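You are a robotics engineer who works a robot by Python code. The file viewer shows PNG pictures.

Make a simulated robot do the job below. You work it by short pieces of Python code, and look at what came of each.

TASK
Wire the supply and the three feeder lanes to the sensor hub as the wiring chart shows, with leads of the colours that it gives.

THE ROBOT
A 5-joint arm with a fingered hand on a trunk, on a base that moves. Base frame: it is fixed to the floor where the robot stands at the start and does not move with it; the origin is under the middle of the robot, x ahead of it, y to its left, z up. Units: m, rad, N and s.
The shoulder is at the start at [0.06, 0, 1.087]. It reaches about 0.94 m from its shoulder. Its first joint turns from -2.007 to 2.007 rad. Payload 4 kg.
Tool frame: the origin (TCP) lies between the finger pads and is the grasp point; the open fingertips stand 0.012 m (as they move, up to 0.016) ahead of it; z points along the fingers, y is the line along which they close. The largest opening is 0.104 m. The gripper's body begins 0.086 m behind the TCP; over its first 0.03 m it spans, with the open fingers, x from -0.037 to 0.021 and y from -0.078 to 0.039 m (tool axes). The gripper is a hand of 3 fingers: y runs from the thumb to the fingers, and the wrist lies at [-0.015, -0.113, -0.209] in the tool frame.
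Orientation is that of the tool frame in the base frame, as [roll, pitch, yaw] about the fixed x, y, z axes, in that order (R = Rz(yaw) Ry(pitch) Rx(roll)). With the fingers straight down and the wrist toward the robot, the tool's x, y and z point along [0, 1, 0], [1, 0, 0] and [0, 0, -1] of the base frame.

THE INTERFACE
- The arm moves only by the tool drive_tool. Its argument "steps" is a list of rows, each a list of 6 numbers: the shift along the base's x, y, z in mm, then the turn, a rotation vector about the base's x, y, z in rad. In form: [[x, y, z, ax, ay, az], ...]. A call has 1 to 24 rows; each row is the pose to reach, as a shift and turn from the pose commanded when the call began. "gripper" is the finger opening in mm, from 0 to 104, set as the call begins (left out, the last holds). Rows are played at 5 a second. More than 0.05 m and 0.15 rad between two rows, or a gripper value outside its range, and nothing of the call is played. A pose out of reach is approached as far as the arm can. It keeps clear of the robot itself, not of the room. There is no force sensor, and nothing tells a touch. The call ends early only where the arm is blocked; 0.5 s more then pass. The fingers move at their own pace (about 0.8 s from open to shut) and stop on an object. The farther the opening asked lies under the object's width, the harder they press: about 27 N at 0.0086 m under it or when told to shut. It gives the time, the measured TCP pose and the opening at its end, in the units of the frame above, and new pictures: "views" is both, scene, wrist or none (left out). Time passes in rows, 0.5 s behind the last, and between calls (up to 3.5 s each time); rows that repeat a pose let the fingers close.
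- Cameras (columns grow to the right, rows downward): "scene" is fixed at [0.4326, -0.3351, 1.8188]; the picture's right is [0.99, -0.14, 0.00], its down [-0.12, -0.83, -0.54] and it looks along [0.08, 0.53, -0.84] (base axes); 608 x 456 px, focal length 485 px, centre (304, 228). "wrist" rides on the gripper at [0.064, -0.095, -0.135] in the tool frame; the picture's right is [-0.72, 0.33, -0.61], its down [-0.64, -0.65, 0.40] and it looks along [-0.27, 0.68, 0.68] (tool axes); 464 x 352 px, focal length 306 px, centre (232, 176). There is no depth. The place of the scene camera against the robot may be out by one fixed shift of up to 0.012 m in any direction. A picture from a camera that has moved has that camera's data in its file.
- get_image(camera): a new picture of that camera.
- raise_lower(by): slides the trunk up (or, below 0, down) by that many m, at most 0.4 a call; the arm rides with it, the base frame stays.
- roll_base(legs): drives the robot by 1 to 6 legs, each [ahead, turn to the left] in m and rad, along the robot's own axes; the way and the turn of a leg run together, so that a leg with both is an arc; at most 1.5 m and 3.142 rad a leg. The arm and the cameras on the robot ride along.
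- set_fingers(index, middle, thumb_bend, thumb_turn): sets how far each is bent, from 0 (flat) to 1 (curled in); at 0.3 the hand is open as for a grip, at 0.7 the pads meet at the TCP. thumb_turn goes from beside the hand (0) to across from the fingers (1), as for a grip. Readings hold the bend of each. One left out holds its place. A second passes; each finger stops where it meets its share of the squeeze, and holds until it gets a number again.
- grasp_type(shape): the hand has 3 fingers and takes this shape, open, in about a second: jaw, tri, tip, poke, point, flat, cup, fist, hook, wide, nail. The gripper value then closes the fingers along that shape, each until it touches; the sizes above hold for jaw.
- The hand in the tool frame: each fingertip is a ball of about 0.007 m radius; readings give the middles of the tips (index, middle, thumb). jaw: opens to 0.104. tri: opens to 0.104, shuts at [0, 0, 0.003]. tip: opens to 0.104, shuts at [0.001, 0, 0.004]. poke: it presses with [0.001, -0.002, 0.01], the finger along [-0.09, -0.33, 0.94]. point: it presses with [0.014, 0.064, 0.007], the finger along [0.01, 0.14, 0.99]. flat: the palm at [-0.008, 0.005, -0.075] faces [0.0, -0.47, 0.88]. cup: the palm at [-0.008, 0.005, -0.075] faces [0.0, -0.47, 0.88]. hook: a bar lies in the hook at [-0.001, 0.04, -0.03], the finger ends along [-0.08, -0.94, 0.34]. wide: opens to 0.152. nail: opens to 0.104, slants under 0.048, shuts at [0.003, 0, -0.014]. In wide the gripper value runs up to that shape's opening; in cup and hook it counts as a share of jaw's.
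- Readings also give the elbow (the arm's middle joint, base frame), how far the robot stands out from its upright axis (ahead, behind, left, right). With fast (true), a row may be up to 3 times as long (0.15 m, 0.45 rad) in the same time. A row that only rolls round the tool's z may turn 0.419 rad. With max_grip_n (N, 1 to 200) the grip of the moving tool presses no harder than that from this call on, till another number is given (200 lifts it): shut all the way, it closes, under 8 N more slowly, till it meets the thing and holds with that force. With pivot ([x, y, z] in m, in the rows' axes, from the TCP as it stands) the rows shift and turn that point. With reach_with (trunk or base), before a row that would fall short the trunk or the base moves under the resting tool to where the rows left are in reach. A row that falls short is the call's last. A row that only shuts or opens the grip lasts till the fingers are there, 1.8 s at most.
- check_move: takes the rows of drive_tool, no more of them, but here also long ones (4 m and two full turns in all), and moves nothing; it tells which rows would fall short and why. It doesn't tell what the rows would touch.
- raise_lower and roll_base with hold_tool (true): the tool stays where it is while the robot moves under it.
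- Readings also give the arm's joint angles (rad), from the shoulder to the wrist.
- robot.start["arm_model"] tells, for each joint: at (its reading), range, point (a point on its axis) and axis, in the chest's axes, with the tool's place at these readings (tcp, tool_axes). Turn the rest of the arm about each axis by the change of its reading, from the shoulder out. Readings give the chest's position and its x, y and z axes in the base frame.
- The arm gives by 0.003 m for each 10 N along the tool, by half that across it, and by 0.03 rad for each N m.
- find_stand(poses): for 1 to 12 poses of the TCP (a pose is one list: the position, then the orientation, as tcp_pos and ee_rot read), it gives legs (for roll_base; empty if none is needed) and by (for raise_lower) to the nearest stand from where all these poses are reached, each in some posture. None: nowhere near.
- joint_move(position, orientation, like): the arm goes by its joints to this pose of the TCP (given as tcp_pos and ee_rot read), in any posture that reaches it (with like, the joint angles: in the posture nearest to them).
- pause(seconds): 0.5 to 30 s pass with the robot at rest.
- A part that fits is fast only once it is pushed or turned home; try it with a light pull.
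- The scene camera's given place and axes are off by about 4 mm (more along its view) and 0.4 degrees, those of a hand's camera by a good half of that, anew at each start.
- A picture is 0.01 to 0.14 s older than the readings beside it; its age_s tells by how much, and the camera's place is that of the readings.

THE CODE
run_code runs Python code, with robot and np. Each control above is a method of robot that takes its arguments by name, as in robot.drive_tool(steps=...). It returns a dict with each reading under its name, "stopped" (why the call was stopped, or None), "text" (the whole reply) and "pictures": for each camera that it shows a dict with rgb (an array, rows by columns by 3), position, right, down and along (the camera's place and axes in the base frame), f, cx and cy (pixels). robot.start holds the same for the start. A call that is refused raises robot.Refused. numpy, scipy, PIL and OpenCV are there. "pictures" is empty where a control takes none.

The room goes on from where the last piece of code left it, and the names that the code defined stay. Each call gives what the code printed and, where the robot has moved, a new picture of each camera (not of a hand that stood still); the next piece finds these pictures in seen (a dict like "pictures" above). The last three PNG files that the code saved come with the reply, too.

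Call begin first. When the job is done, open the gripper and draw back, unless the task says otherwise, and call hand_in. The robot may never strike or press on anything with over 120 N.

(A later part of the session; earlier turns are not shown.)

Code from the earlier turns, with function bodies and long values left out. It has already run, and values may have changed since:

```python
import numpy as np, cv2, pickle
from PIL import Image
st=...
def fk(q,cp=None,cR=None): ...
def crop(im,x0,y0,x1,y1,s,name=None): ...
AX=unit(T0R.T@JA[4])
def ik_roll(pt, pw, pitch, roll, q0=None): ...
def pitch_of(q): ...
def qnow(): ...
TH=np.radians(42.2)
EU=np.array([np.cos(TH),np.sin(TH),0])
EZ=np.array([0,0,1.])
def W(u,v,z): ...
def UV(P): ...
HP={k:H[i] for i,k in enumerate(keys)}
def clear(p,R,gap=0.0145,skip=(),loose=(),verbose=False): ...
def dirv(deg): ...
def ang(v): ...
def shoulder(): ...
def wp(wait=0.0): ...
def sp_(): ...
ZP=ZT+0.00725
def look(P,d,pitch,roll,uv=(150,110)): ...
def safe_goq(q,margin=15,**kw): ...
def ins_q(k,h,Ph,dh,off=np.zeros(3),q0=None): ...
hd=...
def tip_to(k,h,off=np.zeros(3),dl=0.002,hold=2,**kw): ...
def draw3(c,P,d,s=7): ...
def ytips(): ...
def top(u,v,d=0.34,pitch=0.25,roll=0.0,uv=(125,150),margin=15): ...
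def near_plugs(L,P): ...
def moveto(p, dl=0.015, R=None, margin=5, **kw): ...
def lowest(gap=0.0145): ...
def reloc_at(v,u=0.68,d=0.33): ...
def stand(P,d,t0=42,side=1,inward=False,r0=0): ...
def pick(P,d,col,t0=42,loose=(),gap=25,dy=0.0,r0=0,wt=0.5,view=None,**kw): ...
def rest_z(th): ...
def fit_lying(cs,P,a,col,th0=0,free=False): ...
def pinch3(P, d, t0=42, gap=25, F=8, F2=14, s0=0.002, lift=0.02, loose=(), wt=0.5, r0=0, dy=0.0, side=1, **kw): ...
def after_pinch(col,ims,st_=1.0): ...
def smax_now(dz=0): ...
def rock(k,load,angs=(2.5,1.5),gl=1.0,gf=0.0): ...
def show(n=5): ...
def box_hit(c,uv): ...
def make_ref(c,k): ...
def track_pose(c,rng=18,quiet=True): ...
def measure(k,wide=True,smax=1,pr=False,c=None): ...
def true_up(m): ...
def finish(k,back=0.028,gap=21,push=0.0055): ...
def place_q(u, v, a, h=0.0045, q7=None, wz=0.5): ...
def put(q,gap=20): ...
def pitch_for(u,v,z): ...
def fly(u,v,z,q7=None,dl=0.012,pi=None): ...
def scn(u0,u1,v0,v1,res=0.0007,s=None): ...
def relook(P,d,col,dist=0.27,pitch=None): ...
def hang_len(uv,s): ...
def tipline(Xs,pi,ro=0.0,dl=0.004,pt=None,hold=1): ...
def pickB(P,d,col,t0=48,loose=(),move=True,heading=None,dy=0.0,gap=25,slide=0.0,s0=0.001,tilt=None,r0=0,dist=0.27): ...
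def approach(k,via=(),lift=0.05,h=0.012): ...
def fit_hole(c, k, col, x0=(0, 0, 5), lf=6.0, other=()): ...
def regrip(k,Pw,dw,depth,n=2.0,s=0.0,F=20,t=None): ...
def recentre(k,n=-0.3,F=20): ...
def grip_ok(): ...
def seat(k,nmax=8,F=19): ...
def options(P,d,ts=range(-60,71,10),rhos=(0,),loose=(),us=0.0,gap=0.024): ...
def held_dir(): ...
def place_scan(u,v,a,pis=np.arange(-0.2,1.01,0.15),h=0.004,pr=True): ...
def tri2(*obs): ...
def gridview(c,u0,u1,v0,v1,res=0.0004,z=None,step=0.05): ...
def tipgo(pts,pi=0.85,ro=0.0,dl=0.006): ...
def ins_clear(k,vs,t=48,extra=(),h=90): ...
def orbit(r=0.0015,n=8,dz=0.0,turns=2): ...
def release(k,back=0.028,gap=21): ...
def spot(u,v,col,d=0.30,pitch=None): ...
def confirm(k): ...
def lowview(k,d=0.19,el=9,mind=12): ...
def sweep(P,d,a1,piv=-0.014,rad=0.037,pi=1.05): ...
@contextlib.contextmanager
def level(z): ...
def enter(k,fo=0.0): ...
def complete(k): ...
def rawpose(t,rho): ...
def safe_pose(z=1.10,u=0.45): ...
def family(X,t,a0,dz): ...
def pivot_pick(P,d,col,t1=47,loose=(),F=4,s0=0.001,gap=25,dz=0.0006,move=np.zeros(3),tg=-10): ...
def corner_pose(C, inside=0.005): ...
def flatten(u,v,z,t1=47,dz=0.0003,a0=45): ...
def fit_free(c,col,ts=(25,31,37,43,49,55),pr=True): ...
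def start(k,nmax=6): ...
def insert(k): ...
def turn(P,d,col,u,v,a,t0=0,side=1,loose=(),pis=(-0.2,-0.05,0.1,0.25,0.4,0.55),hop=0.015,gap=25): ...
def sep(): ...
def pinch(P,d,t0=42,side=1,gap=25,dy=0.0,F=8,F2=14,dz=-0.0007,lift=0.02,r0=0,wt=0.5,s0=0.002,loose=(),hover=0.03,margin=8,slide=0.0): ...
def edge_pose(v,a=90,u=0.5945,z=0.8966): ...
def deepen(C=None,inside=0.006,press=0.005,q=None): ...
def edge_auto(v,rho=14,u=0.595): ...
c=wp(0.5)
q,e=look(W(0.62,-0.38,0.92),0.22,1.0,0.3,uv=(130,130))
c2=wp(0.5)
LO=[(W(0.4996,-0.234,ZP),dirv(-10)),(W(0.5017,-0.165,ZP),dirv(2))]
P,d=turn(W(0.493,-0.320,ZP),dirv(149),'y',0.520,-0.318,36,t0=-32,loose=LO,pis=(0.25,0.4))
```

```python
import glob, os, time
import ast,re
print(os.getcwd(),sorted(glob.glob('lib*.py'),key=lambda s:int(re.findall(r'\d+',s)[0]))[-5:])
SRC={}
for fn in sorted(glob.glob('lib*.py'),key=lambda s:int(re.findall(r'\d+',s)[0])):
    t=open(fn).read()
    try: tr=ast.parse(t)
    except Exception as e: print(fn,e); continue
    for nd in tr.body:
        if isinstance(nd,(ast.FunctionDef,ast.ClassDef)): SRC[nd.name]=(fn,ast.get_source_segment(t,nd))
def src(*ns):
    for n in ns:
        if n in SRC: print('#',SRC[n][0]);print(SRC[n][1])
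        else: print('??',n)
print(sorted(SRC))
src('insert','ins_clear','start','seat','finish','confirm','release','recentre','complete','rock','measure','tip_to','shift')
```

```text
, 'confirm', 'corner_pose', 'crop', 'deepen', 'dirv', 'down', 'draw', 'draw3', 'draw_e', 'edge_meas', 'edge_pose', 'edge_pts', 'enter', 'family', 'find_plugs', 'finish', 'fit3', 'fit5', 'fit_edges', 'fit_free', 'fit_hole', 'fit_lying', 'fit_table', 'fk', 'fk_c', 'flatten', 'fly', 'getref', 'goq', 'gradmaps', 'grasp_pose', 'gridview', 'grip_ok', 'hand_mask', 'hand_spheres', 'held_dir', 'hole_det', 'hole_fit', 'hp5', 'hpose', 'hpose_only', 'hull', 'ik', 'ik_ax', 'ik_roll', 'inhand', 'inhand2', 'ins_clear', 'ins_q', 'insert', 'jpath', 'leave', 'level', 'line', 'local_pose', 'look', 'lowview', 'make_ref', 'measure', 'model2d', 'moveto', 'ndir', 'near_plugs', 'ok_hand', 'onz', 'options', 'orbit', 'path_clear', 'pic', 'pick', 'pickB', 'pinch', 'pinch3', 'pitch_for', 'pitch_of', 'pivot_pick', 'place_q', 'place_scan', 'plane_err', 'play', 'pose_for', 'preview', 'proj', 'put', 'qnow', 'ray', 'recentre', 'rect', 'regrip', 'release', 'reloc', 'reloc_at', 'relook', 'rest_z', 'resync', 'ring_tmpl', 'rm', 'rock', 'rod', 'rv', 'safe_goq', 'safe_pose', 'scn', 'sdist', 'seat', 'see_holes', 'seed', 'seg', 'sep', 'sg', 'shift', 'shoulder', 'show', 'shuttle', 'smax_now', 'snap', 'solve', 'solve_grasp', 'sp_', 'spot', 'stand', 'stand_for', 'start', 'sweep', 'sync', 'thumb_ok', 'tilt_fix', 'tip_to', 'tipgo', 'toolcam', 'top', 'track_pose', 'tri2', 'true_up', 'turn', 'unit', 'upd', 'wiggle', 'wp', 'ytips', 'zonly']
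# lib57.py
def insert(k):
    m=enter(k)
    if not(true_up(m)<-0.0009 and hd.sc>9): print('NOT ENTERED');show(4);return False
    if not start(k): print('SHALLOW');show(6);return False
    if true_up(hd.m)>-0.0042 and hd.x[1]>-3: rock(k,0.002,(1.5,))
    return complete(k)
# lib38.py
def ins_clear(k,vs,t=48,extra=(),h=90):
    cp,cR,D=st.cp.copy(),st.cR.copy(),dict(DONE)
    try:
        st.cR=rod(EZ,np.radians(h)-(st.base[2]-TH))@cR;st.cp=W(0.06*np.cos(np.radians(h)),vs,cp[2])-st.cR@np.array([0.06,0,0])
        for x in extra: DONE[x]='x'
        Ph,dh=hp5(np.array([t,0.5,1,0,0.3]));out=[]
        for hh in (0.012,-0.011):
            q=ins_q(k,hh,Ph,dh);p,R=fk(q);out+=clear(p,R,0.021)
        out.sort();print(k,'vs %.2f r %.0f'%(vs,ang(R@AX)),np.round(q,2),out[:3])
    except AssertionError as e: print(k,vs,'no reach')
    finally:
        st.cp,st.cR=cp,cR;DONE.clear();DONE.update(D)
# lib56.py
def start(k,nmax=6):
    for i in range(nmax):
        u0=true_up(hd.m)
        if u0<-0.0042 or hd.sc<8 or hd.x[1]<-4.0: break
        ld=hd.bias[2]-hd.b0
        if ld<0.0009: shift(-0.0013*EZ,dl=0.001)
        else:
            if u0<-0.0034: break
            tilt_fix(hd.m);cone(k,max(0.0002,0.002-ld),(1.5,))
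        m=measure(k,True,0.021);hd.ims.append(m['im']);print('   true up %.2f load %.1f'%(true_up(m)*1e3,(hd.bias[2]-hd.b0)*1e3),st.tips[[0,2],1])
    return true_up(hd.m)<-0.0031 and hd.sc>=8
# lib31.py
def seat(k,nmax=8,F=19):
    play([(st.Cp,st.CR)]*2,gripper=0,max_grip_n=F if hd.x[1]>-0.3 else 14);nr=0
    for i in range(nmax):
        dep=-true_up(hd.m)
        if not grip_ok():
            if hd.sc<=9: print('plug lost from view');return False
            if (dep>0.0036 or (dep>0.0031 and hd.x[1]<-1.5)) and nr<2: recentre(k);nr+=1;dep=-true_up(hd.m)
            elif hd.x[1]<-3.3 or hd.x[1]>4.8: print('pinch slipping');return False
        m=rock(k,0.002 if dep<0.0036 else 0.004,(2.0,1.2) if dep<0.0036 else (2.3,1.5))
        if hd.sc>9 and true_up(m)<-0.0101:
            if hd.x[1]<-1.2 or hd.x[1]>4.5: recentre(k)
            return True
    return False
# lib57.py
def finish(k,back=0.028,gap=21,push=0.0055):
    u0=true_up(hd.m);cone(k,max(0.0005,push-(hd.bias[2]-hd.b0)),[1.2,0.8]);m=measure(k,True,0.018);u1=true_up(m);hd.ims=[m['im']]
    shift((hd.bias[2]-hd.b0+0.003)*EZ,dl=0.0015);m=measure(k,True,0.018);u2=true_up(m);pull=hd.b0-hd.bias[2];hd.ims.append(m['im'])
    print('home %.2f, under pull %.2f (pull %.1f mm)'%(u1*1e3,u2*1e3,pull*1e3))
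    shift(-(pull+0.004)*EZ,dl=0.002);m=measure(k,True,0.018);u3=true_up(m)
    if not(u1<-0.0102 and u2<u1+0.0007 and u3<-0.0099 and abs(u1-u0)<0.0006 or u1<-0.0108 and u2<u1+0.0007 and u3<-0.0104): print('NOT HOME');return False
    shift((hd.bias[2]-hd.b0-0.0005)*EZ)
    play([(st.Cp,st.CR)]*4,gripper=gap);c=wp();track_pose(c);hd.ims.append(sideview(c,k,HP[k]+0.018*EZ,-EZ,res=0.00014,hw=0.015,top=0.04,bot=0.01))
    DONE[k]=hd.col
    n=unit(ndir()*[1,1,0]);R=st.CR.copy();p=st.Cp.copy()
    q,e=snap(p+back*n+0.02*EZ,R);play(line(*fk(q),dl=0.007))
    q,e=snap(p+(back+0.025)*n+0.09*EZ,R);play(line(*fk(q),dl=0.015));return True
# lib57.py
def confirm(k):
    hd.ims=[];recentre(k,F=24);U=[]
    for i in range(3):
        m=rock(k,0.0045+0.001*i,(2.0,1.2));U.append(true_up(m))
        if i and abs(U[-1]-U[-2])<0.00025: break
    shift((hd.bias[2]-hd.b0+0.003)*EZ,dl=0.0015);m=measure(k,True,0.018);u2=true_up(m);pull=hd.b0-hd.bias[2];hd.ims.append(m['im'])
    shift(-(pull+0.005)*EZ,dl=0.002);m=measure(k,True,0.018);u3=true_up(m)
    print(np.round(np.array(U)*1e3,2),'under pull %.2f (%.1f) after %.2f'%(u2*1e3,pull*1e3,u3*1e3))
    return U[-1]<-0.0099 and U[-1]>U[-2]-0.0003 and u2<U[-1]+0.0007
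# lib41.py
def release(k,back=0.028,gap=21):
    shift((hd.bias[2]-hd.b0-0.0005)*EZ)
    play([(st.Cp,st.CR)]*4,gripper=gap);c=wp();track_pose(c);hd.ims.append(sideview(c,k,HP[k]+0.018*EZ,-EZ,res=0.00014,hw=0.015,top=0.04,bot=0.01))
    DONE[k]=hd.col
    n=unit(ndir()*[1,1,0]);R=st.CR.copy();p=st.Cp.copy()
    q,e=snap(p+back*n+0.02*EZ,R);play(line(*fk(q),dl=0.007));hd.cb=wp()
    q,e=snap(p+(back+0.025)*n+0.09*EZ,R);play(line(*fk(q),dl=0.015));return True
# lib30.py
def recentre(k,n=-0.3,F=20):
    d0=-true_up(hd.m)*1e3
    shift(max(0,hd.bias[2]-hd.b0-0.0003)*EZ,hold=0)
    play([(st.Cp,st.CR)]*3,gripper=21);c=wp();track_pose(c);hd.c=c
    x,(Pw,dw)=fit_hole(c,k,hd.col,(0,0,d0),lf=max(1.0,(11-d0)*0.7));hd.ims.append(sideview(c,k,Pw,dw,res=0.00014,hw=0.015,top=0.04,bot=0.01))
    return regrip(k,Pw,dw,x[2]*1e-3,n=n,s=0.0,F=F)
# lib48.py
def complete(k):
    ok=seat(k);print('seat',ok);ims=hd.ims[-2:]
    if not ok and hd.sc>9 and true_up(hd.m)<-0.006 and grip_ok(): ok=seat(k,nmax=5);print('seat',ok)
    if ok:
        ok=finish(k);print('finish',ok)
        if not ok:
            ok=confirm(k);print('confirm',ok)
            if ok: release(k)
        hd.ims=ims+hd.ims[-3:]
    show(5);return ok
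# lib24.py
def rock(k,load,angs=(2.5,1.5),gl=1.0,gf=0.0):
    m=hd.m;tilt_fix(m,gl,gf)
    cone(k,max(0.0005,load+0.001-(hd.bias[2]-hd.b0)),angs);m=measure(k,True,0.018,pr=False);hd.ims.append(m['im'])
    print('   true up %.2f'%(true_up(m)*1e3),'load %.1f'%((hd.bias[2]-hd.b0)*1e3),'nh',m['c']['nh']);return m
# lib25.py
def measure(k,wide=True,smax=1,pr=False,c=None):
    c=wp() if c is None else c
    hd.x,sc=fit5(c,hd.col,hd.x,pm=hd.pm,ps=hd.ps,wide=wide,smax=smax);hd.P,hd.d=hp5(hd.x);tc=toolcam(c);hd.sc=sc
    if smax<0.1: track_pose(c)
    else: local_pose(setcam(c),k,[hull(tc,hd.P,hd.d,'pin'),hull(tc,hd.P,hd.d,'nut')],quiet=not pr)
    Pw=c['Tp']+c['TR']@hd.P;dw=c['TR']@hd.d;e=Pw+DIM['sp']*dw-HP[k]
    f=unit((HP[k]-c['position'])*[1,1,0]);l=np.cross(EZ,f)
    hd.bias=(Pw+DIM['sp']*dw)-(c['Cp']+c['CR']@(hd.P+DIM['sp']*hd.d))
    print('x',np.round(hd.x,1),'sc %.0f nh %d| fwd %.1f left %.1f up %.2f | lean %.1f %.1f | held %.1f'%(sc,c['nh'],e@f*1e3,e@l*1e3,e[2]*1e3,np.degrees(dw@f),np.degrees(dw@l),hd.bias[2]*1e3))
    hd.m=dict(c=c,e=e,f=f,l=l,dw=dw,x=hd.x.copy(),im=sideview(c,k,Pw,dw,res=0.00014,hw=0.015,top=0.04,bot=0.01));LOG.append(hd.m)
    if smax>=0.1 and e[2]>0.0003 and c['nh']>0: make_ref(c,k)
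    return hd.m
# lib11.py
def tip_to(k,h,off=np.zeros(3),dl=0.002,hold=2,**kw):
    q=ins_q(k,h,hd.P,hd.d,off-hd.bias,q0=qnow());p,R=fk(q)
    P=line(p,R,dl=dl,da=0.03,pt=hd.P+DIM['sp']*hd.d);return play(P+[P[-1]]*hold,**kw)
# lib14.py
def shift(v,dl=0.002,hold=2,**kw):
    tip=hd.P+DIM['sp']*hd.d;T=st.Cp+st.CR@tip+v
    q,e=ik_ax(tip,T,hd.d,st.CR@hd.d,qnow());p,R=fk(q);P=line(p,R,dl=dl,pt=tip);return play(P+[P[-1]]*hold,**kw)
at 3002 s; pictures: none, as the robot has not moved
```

```python
src('pinch','turn','pickB','put','place_scan','stand','options','shuttle','reloc_at','spot','safe_pose','moveto','play','lowview','relook','fit_free')
```

```text
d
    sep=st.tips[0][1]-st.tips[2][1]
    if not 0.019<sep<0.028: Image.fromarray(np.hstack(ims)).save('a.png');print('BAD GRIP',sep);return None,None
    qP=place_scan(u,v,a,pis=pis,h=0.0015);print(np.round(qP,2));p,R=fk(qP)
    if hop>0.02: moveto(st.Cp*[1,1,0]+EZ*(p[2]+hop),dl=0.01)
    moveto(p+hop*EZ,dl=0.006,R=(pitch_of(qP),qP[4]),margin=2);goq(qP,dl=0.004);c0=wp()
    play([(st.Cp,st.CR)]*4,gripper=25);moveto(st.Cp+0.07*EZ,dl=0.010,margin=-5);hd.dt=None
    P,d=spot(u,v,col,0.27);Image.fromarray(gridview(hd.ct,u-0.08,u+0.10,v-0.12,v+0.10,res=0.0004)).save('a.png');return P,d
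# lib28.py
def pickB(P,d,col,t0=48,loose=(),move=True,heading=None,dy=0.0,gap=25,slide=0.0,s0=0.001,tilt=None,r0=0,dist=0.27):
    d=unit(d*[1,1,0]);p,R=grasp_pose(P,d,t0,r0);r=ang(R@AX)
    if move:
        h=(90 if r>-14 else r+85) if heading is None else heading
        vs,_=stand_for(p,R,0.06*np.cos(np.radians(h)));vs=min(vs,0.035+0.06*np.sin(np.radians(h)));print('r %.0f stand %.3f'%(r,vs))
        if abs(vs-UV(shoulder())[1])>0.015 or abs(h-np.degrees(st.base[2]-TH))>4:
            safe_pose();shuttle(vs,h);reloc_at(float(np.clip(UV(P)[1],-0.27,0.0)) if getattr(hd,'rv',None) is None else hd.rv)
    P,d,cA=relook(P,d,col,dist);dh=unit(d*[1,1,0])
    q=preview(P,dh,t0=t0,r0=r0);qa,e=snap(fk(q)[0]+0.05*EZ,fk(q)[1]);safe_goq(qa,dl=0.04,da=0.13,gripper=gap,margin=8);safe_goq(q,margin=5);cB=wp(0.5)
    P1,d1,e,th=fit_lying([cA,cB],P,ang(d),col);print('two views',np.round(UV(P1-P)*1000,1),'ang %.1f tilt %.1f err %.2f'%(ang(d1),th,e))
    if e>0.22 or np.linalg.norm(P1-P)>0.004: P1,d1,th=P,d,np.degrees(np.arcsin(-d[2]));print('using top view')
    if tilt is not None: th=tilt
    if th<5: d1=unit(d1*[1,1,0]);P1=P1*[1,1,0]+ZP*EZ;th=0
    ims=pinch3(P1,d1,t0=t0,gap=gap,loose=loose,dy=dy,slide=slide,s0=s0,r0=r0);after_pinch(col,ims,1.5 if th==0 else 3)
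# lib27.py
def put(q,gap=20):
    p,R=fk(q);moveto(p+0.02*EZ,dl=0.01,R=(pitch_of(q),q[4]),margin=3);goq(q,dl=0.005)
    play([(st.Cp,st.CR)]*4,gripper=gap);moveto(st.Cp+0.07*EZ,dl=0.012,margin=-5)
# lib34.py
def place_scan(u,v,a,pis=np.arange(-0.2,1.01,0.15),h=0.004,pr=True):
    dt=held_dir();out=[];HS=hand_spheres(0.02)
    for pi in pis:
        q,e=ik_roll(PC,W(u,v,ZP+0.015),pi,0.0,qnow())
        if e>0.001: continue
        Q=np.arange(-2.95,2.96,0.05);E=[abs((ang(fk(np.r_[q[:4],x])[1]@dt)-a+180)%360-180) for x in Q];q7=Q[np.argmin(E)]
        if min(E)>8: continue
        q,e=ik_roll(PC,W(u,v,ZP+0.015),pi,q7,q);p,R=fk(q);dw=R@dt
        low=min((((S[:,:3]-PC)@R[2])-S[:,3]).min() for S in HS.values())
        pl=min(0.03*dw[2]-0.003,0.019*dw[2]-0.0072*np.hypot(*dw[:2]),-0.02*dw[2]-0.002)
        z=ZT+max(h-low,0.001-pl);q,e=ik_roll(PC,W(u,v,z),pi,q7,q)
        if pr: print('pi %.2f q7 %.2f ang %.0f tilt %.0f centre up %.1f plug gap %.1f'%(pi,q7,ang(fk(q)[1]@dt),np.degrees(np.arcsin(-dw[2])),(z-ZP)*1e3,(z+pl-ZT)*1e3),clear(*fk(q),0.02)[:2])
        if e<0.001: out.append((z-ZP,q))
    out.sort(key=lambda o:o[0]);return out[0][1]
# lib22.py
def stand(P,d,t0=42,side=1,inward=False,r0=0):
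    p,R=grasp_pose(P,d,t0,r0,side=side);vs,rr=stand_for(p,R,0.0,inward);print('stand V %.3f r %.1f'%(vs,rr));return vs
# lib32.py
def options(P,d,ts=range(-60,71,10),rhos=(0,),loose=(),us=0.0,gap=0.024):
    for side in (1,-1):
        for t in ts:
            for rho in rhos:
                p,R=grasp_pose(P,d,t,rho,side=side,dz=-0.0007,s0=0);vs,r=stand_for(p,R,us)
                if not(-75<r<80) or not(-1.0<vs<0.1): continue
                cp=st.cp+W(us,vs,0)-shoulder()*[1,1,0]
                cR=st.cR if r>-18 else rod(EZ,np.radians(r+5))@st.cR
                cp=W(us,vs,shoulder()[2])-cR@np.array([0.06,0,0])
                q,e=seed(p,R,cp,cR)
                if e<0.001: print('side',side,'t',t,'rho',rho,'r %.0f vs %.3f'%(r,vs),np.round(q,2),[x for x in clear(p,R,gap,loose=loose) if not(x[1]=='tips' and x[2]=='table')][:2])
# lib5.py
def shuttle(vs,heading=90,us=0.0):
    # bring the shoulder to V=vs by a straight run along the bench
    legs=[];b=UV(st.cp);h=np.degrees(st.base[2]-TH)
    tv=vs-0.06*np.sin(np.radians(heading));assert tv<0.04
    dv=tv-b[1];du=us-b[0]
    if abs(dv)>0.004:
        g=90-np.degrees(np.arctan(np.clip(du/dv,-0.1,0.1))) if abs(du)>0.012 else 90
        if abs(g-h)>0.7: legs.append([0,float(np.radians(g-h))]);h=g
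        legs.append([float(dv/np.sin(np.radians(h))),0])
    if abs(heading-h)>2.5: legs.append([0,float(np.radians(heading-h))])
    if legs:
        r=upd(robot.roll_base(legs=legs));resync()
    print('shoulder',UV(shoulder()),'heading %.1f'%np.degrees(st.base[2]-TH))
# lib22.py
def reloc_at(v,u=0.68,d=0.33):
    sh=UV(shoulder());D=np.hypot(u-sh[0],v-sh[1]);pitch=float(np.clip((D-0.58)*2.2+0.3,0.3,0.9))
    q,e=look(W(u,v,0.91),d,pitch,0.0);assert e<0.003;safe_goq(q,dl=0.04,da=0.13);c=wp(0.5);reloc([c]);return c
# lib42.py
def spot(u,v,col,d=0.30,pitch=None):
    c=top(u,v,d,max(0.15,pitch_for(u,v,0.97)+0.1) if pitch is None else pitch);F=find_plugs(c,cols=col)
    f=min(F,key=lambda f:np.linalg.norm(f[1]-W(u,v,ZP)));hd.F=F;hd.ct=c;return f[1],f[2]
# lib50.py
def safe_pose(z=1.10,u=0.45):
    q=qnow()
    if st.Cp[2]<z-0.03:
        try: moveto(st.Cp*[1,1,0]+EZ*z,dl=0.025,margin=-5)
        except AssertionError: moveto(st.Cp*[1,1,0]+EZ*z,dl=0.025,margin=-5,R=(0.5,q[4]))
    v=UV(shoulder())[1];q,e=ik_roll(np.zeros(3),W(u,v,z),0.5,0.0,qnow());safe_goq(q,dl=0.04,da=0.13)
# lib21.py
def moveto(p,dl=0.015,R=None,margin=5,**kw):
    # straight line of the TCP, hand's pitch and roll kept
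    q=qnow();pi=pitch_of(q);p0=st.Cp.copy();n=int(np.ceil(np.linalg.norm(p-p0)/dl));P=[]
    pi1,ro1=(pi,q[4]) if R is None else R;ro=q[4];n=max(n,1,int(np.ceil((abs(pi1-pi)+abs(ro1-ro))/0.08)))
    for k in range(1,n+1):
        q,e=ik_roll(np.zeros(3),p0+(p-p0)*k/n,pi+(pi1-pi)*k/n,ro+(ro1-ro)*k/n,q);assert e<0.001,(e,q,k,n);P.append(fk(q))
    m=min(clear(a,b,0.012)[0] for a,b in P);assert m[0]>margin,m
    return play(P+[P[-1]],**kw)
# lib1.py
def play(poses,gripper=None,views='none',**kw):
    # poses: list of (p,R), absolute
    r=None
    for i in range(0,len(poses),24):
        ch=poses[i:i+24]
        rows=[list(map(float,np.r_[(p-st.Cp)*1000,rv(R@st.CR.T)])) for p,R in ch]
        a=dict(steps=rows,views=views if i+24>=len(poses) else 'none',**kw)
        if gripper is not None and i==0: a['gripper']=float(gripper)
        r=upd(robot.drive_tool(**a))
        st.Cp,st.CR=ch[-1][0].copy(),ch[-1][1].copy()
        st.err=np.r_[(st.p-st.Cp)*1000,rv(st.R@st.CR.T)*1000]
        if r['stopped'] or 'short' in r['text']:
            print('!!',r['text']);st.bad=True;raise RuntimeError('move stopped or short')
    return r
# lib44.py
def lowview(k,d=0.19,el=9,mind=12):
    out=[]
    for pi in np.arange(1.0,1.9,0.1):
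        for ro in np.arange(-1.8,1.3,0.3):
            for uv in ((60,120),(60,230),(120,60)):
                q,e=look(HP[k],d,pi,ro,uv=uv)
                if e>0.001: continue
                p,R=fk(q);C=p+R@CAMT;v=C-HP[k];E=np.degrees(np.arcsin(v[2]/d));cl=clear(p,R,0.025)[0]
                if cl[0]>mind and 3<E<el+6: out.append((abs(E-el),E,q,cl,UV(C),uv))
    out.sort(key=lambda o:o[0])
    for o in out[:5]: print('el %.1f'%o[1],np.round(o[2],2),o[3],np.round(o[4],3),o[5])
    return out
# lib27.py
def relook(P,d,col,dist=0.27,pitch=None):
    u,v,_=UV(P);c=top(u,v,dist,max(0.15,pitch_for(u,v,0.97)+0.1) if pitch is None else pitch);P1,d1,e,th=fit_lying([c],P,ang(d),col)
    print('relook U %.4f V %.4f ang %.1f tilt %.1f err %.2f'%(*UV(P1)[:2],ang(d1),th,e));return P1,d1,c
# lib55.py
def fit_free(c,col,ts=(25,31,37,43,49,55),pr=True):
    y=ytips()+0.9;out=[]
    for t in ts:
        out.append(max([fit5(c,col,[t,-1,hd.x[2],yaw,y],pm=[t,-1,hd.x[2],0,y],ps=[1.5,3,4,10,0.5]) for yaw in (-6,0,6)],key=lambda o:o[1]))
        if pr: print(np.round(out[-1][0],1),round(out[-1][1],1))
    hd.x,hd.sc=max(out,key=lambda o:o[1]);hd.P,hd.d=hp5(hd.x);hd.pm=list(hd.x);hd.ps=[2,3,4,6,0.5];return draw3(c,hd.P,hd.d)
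at 3002 s; pictures: none, as the robot has not moved
```

```python
src('pinch','turn','sp_','wp','pinch3','after_pinch','clear')
print(UV(st.Cp),UV(shoulder()),np.degrees(st.base[2]-TH),np.round(qnow(),2),pitch_of(qnow()),hd.x,hd.col)
c=sp_();Image.fromarray(c['rgb']).resize((1216,912),Image.LANCZOS).save('a.png')
```

```text
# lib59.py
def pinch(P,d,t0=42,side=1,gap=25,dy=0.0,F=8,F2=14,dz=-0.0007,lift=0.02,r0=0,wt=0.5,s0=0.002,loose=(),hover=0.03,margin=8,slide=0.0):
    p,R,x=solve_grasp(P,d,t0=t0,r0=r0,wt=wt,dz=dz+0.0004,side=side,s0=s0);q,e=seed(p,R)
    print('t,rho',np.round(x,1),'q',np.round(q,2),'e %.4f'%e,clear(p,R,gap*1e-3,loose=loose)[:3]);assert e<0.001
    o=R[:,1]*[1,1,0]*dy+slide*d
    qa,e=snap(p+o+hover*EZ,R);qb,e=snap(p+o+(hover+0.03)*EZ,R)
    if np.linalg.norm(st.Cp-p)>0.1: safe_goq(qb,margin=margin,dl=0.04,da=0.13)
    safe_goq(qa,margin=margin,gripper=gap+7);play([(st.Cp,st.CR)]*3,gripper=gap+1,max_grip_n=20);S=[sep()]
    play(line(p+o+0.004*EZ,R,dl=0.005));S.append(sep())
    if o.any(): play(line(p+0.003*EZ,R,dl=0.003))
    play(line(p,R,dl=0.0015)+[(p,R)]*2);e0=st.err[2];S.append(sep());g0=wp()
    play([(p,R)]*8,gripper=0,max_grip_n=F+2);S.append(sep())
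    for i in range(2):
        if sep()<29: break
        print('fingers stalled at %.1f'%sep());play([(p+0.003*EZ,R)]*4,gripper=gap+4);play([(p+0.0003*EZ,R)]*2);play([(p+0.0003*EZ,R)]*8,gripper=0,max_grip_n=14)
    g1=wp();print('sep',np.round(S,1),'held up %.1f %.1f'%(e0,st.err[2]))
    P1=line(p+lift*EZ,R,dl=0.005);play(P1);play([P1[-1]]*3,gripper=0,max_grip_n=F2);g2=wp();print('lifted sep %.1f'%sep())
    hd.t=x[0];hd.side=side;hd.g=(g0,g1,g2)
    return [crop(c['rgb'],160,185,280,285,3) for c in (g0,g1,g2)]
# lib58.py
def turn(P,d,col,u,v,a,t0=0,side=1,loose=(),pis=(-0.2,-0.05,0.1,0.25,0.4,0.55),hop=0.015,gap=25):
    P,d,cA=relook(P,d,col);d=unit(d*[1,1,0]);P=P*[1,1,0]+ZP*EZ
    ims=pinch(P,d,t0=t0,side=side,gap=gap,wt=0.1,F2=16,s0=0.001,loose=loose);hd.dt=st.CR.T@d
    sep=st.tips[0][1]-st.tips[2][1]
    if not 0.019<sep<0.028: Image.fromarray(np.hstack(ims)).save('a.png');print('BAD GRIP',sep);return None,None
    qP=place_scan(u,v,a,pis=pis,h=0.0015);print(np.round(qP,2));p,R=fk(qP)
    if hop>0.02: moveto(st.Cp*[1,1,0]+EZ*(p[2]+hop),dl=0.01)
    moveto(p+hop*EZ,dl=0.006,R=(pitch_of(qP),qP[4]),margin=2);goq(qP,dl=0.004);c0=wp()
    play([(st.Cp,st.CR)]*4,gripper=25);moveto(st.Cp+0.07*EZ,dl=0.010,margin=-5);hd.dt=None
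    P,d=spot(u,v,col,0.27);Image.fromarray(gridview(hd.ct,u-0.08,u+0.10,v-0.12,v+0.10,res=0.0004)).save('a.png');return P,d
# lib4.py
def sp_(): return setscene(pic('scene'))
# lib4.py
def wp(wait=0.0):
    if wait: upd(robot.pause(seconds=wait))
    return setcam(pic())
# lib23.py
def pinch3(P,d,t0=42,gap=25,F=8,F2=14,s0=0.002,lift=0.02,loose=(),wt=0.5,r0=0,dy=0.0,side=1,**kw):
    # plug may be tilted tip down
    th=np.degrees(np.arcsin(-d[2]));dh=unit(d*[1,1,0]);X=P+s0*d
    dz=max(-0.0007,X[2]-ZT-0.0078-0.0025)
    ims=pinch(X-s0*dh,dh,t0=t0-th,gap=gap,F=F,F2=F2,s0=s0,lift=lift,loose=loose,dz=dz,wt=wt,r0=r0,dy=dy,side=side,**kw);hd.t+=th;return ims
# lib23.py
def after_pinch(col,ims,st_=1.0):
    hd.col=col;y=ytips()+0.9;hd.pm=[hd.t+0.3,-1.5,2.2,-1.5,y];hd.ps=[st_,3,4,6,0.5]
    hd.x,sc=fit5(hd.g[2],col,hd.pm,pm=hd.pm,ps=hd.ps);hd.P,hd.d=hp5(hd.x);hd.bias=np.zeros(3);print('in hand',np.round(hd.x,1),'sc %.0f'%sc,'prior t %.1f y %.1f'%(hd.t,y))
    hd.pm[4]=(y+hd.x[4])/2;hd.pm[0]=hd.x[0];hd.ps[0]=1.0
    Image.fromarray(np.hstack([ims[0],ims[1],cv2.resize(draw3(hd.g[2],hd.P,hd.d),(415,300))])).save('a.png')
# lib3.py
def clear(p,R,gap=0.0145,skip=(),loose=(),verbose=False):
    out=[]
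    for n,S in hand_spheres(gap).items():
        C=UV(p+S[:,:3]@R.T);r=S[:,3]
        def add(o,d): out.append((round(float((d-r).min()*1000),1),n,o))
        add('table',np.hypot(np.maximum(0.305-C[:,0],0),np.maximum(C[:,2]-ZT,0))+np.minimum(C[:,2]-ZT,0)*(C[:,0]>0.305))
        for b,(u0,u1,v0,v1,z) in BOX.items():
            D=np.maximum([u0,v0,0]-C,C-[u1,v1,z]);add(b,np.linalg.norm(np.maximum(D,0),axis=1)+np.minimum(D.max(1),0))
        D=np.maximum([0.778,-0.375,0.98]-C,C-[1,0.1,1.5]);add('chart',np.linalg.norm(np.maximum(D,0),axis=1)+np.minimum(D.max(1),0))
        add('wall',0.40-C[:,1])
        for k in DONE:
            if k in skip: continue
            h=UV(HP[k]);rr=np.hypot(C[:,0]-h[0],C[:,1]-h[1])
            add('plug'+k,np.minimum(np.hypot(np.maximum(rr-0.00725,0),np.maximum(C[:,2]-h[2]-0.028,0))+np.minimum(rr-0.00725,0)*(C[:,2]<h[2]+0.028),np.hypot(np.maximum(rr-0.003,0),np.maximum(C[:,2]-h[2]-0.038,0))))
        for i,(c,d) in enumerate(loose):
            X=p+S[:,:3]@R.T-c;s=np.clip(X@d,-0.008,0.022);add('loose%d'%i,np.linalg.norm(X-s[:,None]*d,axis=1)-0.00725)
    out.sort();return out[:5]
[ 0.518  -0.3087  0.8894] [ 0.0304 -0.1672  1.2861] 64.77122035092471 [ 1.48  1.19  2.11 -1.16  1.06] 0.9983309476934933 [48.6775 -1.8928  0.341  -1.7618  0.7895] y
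at 3002 s; pictures: a.png
```

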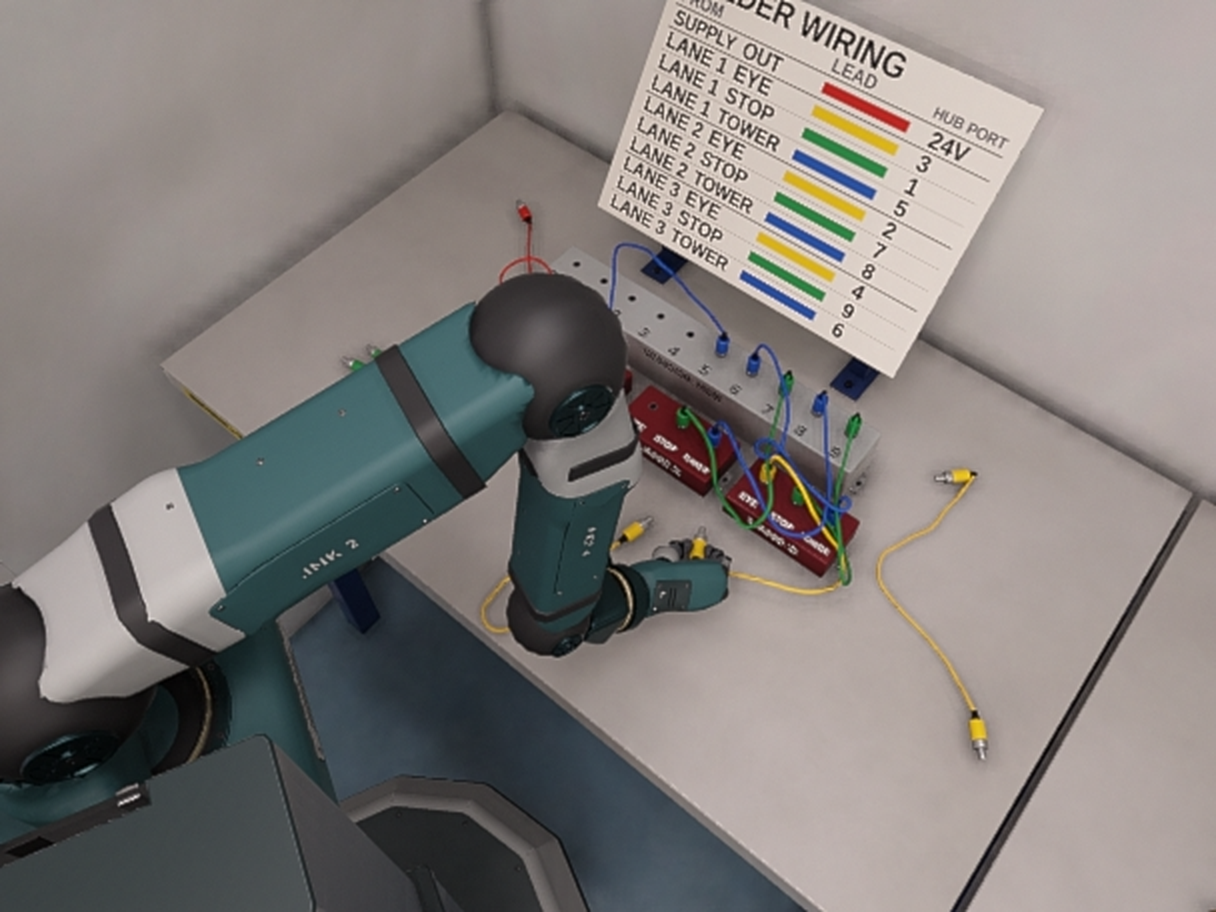

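```python
print(UV(HP['H4']))
for hh in (0.06,0.012,-0.011):
    q=ins_q('H4',hh,hd.P,hd.d);p,R=fk(q);print(hh,np.round(q,2),'r %.0f'%ang(R@AX),'pitch %.2f'%pitch_of(q),np.round(UV(p),3),clear(p,R,0.021)[:3])
for w in [(0.53,-0.32,0.98),(0.58,-0.36,1.10),(0.64,-0.28,1.10),(0.68,-0.2,1.05)]:
    for pi in (1.0,0.8,0.6):
        q,e=ik_roll(np.zeros(3),W(*w),pi,qnow()[4],qnow());print(w,pi,'%.4f'%e,np.round(q,2),clear(*fk(q),0.012)[:1])
Image.fromarray(crop(c['rgb'],300,140,460,320,6)).save('a.png')
```

```text
[ 0.7294 -0.1374  0.9256]
0.06 [ 1.05  0.94  1.61 -0.37 -0.95] r 4 pitch 0.95 [ 0.726 -0.135  1.017] [(28.0, 'mid', 'chart'), (30.5, 'fing', 'chart'), (30.8, 'tips', 'chart')]
0.012 [ 1.05  1.06  1.56 -0.43 -0.95] r 4 pitch 0.95 [ 0.726 -0.135  0.969] [(23.8, 'tips', 'plugH5'), (28.0, 'mid', 'chart'), (30.7, 'fing', 'chart')]
-0.011 [ 1.05  1.11  1.53 -0.45 -0.95] r 4 pitch 0.95 [ 0.726 -0.135  0.946] [(9.8, 'tips', 'HUB'), (18.6, 'fing', 'HUB'), (21.3, 'thumb', 'HUB')]
(0.53, -0.32, 0.98) 1.0 0.0000 [ 1.49  0.91  2.24 -1.01  1.06] [(89.7, 'tips', 'L3')]
(0.53, -0.32, 0.98) 0.8 0.0000 [ 1.49  0.81  2.2  -0.67  1.06] [(88.1, 'tips', 'L3')]
(0.53, -0.32, 0.98) 0.6 0.0000 [ 1.49  0.75  2.11 -0.33  1.06] [(87.0, 'tips', 'L3')]
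(0.58, -0.36, 1.1) 1.0 0.0000 [ 1.53  0.59  2.17 -0.62  1.06] [(161.8, 'tips', 'plug3S')]
(0.58, -0.36, 1.1) 0.8 0.0000 [ 1.53  0.54  2.08 -0.28  1.06] [(159.8, 'tips', 'plug3S')]
(0.58, -0.36, 1.1) 0.6 0.0000 [1.53 0.55 1.95 0.05 1.06] [(158.0, 'tips', 'plug3S')]
(0.64, -0.28, 1.1) 1.0 0.0000 [ 1.37  0.65  2.04 -0.55  1.06] [(121.3, 'tips', 'chart')]
(0.64, -0.28, 1.1) 0.8 0.0000 [ 1.37  0.61  1.94 -0.22  1.06] [(121.1, 'fing', 'chart')]
(0.64, -0.28, 1.1) 0.6 0.0000 [1.37 0.62 1.8  0.12 1.06] [(120.2, 'fing', 'chart')]
(0.68, -0.2, 1.05) 1.0 0.0000 [ 1.23  0.82  1.9  -0.58  1.06] [(79.6, 'fing', 'chart')]
(0.68, -0.2, 1.05) 0.8 0.0000 [ 1.23  0.78  1.81 -0.25  1.06] [(78.1, 'fing', 'chart')]
(0.68, -0.2, 1.05) 0.6 0.0000 [1.23 0.79 1.67 0.08 1.06] [(75.6, 'fing', 'chart')]
at 3002 s; pictures: a.png
```

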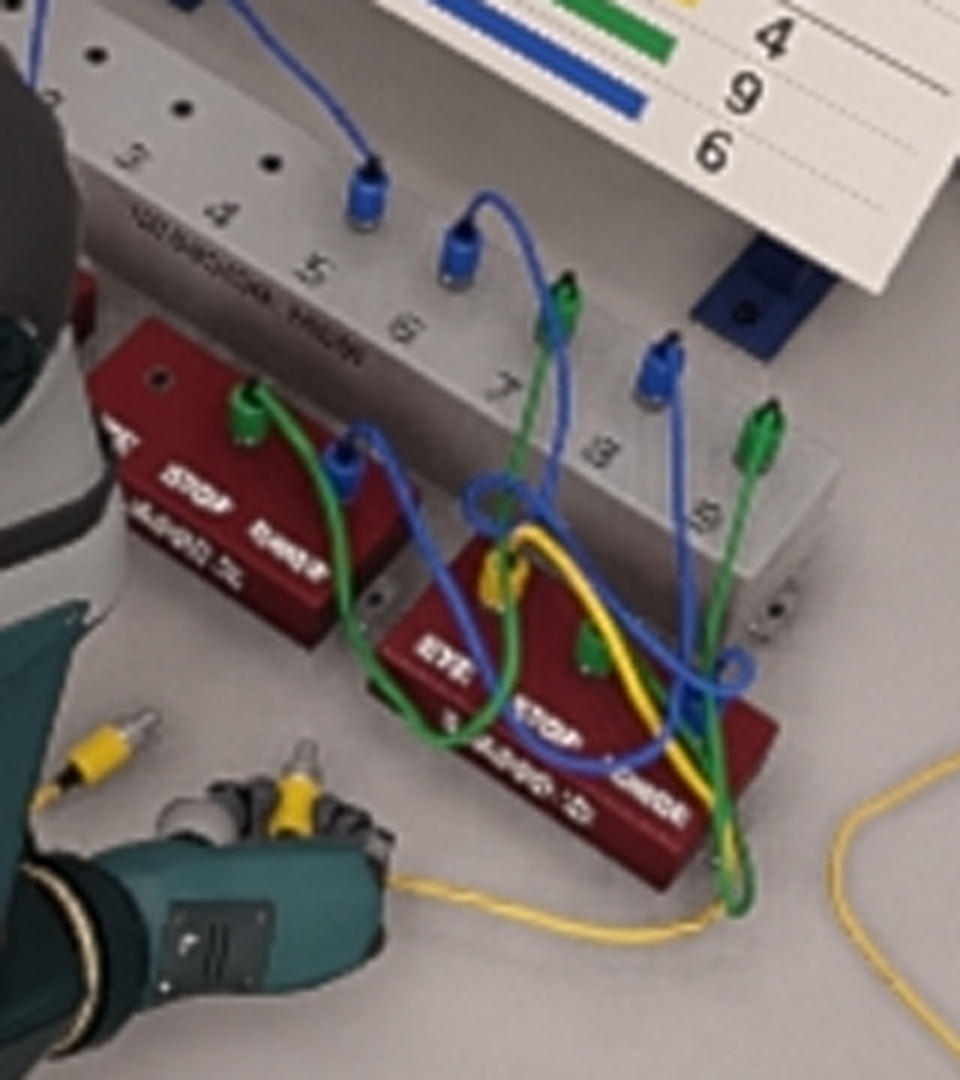

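```python
fly(0.53,-0.32,0.98,pi=1.0);c1=sp_()
fly(0.57,-0.35,1.07,pi=0.95);c2=sp_();w=wp()
Image.fromarray(np.hstack([crop(c1['rgb'],300,140,480,320,4),crop(c2['rgb'],300,140,480,320,4)])).save('a.png');print(sep())
```

```text
24.6
at 3007 s; pictures: scene, wrist, a.png
```

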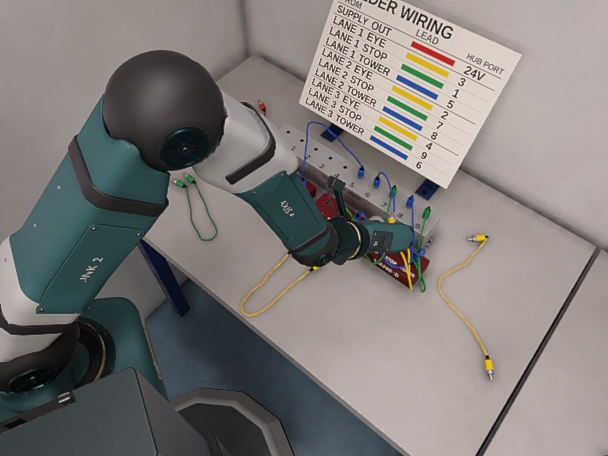

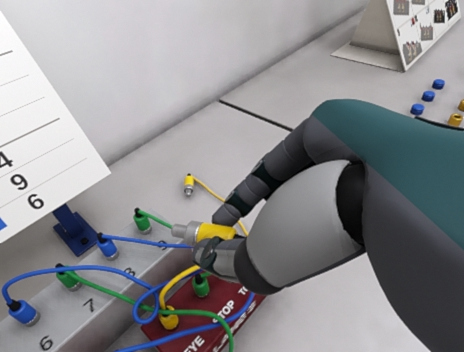

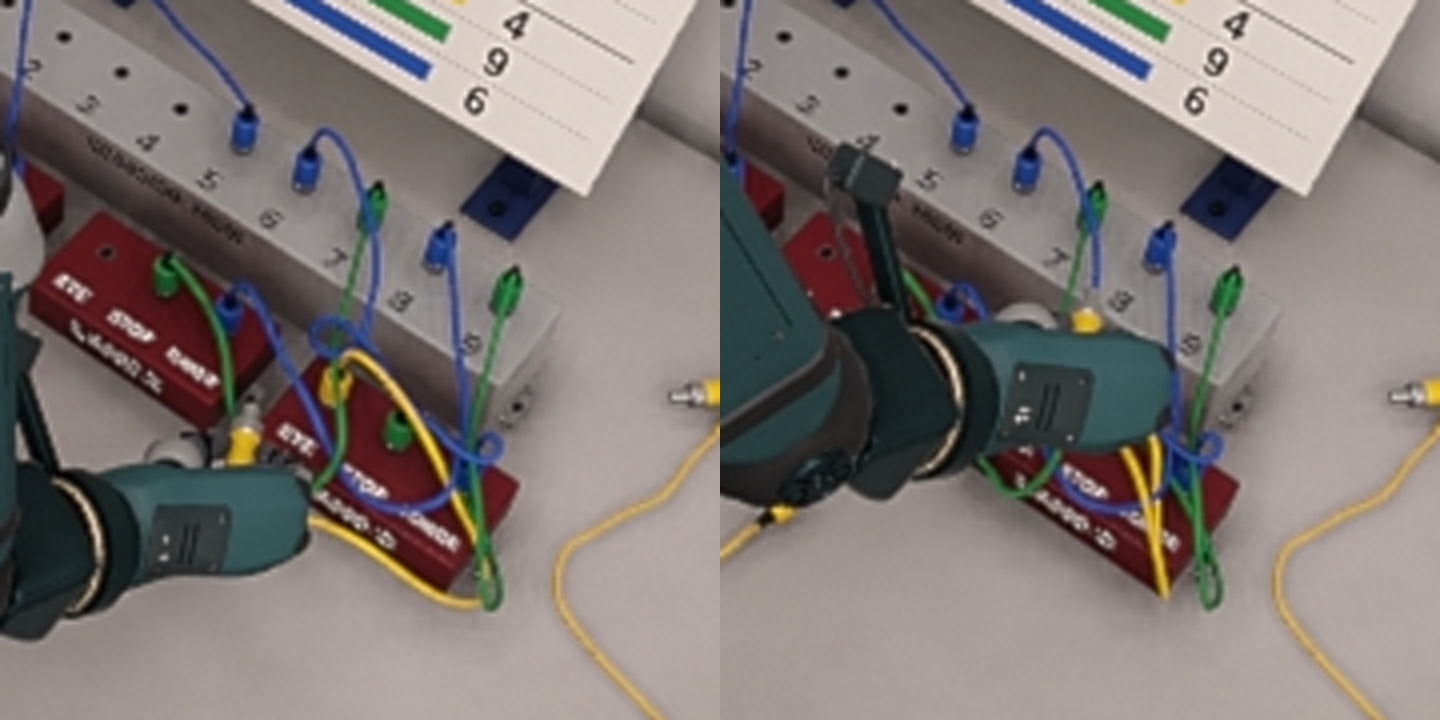

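```python
fly(0.61,-0.32,1.13,q7=0.5,pi=0.95);c1=sp_()
fly(0.66,-0.23,1.09,q7=-0.4,pi=0.95);c2=sp_();w=wp()
Image.fromarray(np.hstack([crop(c1['rgb'],300,120,480,300,4),crop(c2['rgb'],300,120,480,300,4)])).save('a.png');print(sep())
```

```text
24.4
at 3012 s; pictures: scene, wrist, a.png
```

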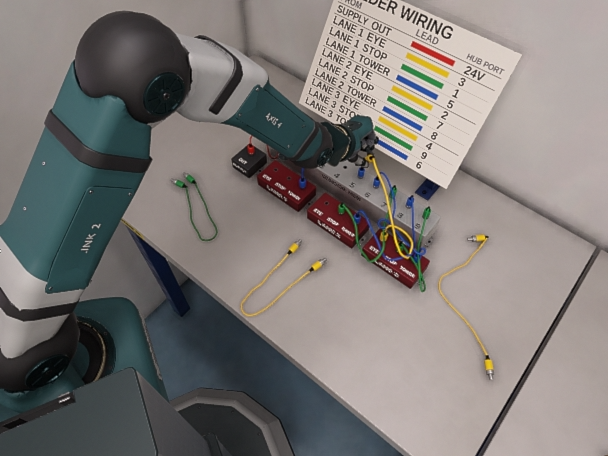

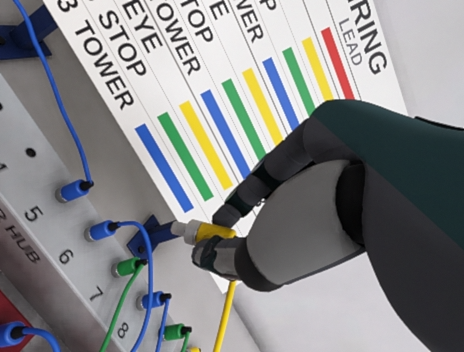

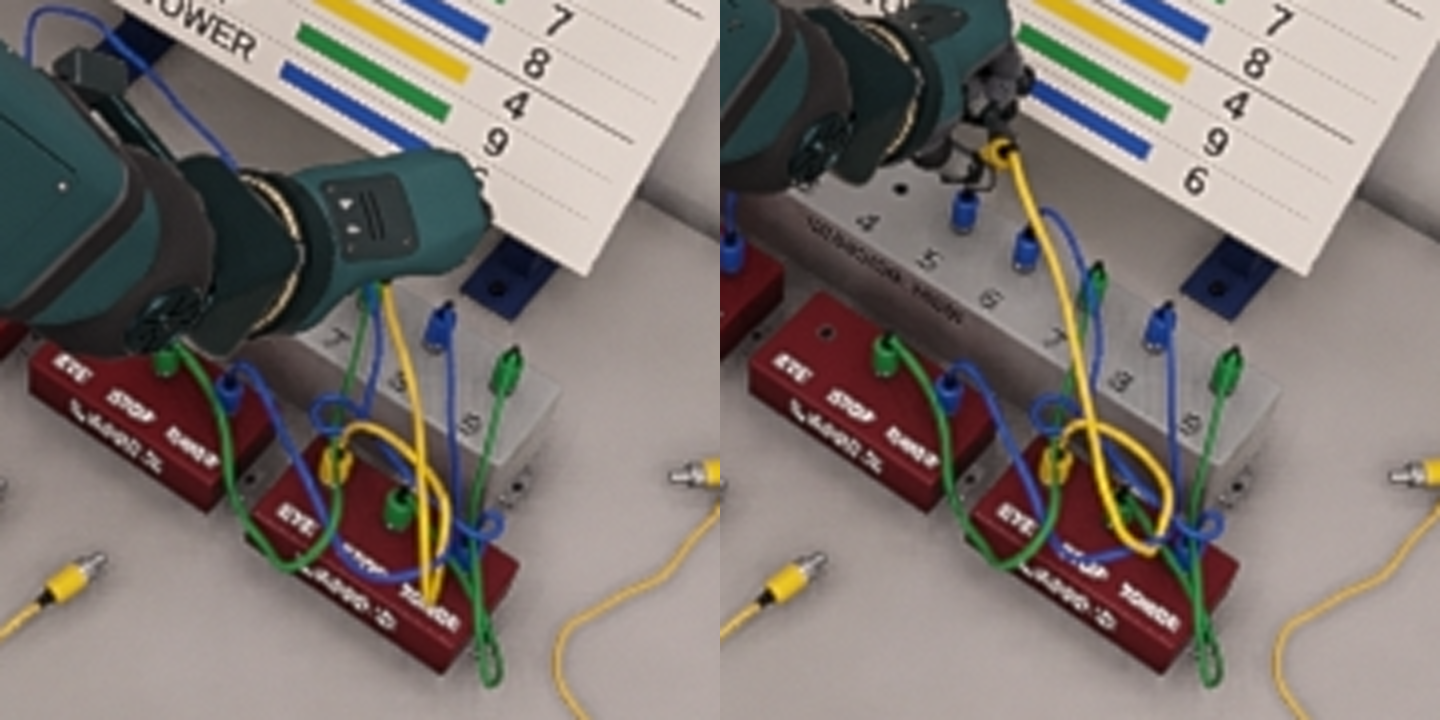

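```python
fly(0.69,-0.17,1.03,q7=-0.95,pi=0.95);c1=sp_()
fly(0.70,-0.14,0.985,q7=-0.95,pi=0.95,dl=0.008);c2=sp_();w=wp()
Image.fromarray(np.hstack([crop(c1['rgb'],280,100,460,280,4),crop(c2['rgb'],280,100,460,280,4)])).save('a.png');print(sep())
```

```text
23.3
at 3016 s; pictures: scene, wrist, a.png
```

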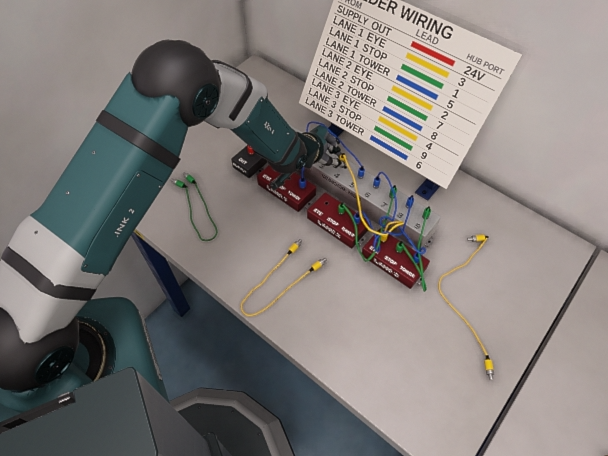

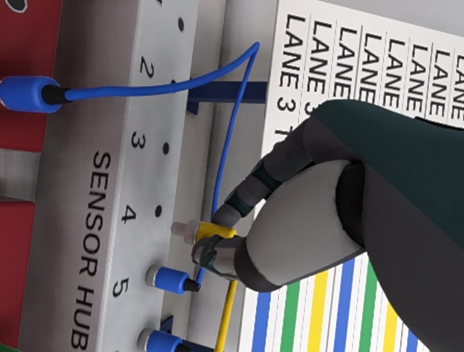

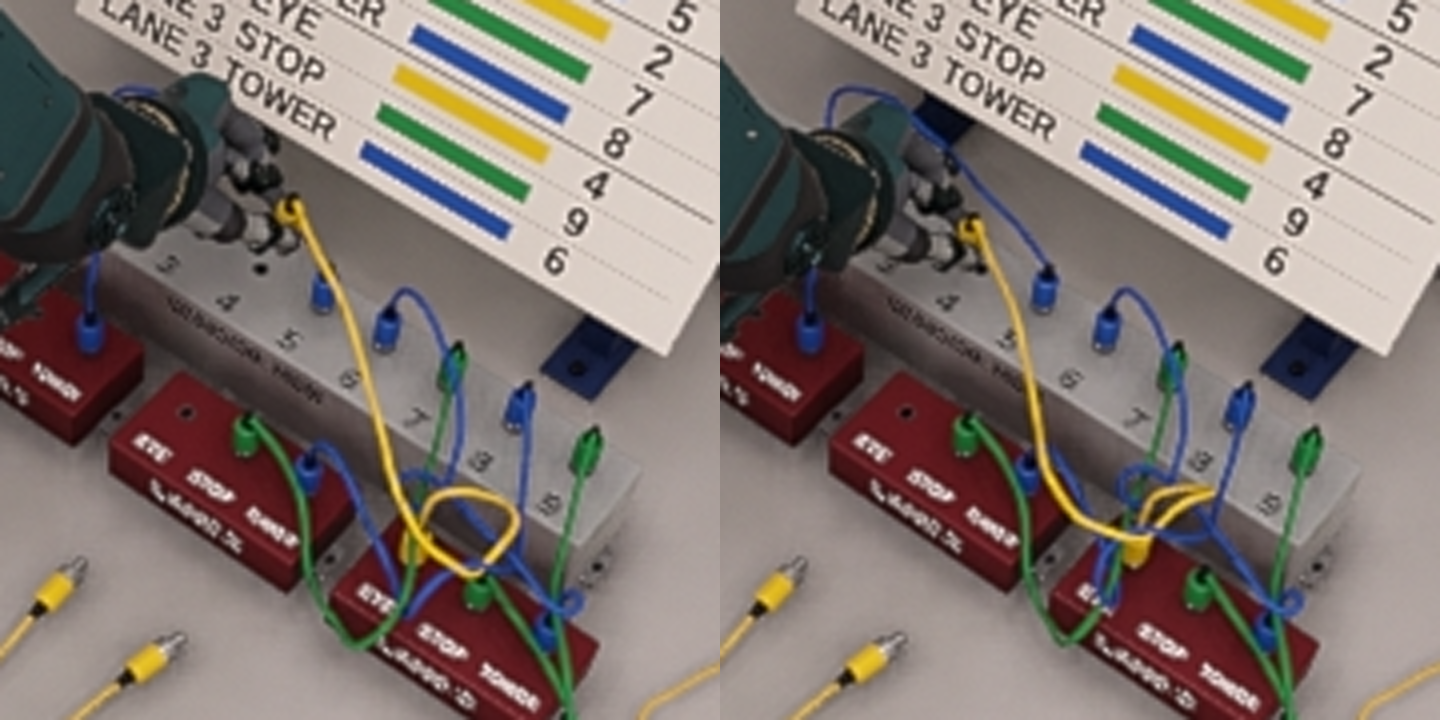

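```python
hd.k='H4';hd.bias=np.zeros(3)
tip_to('H4',0.014,dl=0.006);hd.ps[0]=2;m=measure('H4',pr=True);hd.ims=[m['im']];print(sep(),ytips())
Image.fromarray(np.hstack([cv2.resize(draw3(m['c'],hd.P,hd.d),(600,434)),cv2.resize(m['im'],(int(m['im'].shape[1]*434/m['im'].shape[0]),434))])).save('a.png')
```

```text
holes [('H3', [-0.9, -2.7]), ('H4', [-1.0, -2.4])] dUV [ 0.6 -1.5  0.5] rot [-0.6 -1.3 -0.2]
x [48.2 -2.  -0.2  0.9  0.8] sc 23 nh 2| fwd 1.6 left -0.2 up 14.00 | lean 1.2 2.4 | held 0.5
23.3 0.25000000000000006
at 3017 s; pictures: scene, wrist, a.png
```

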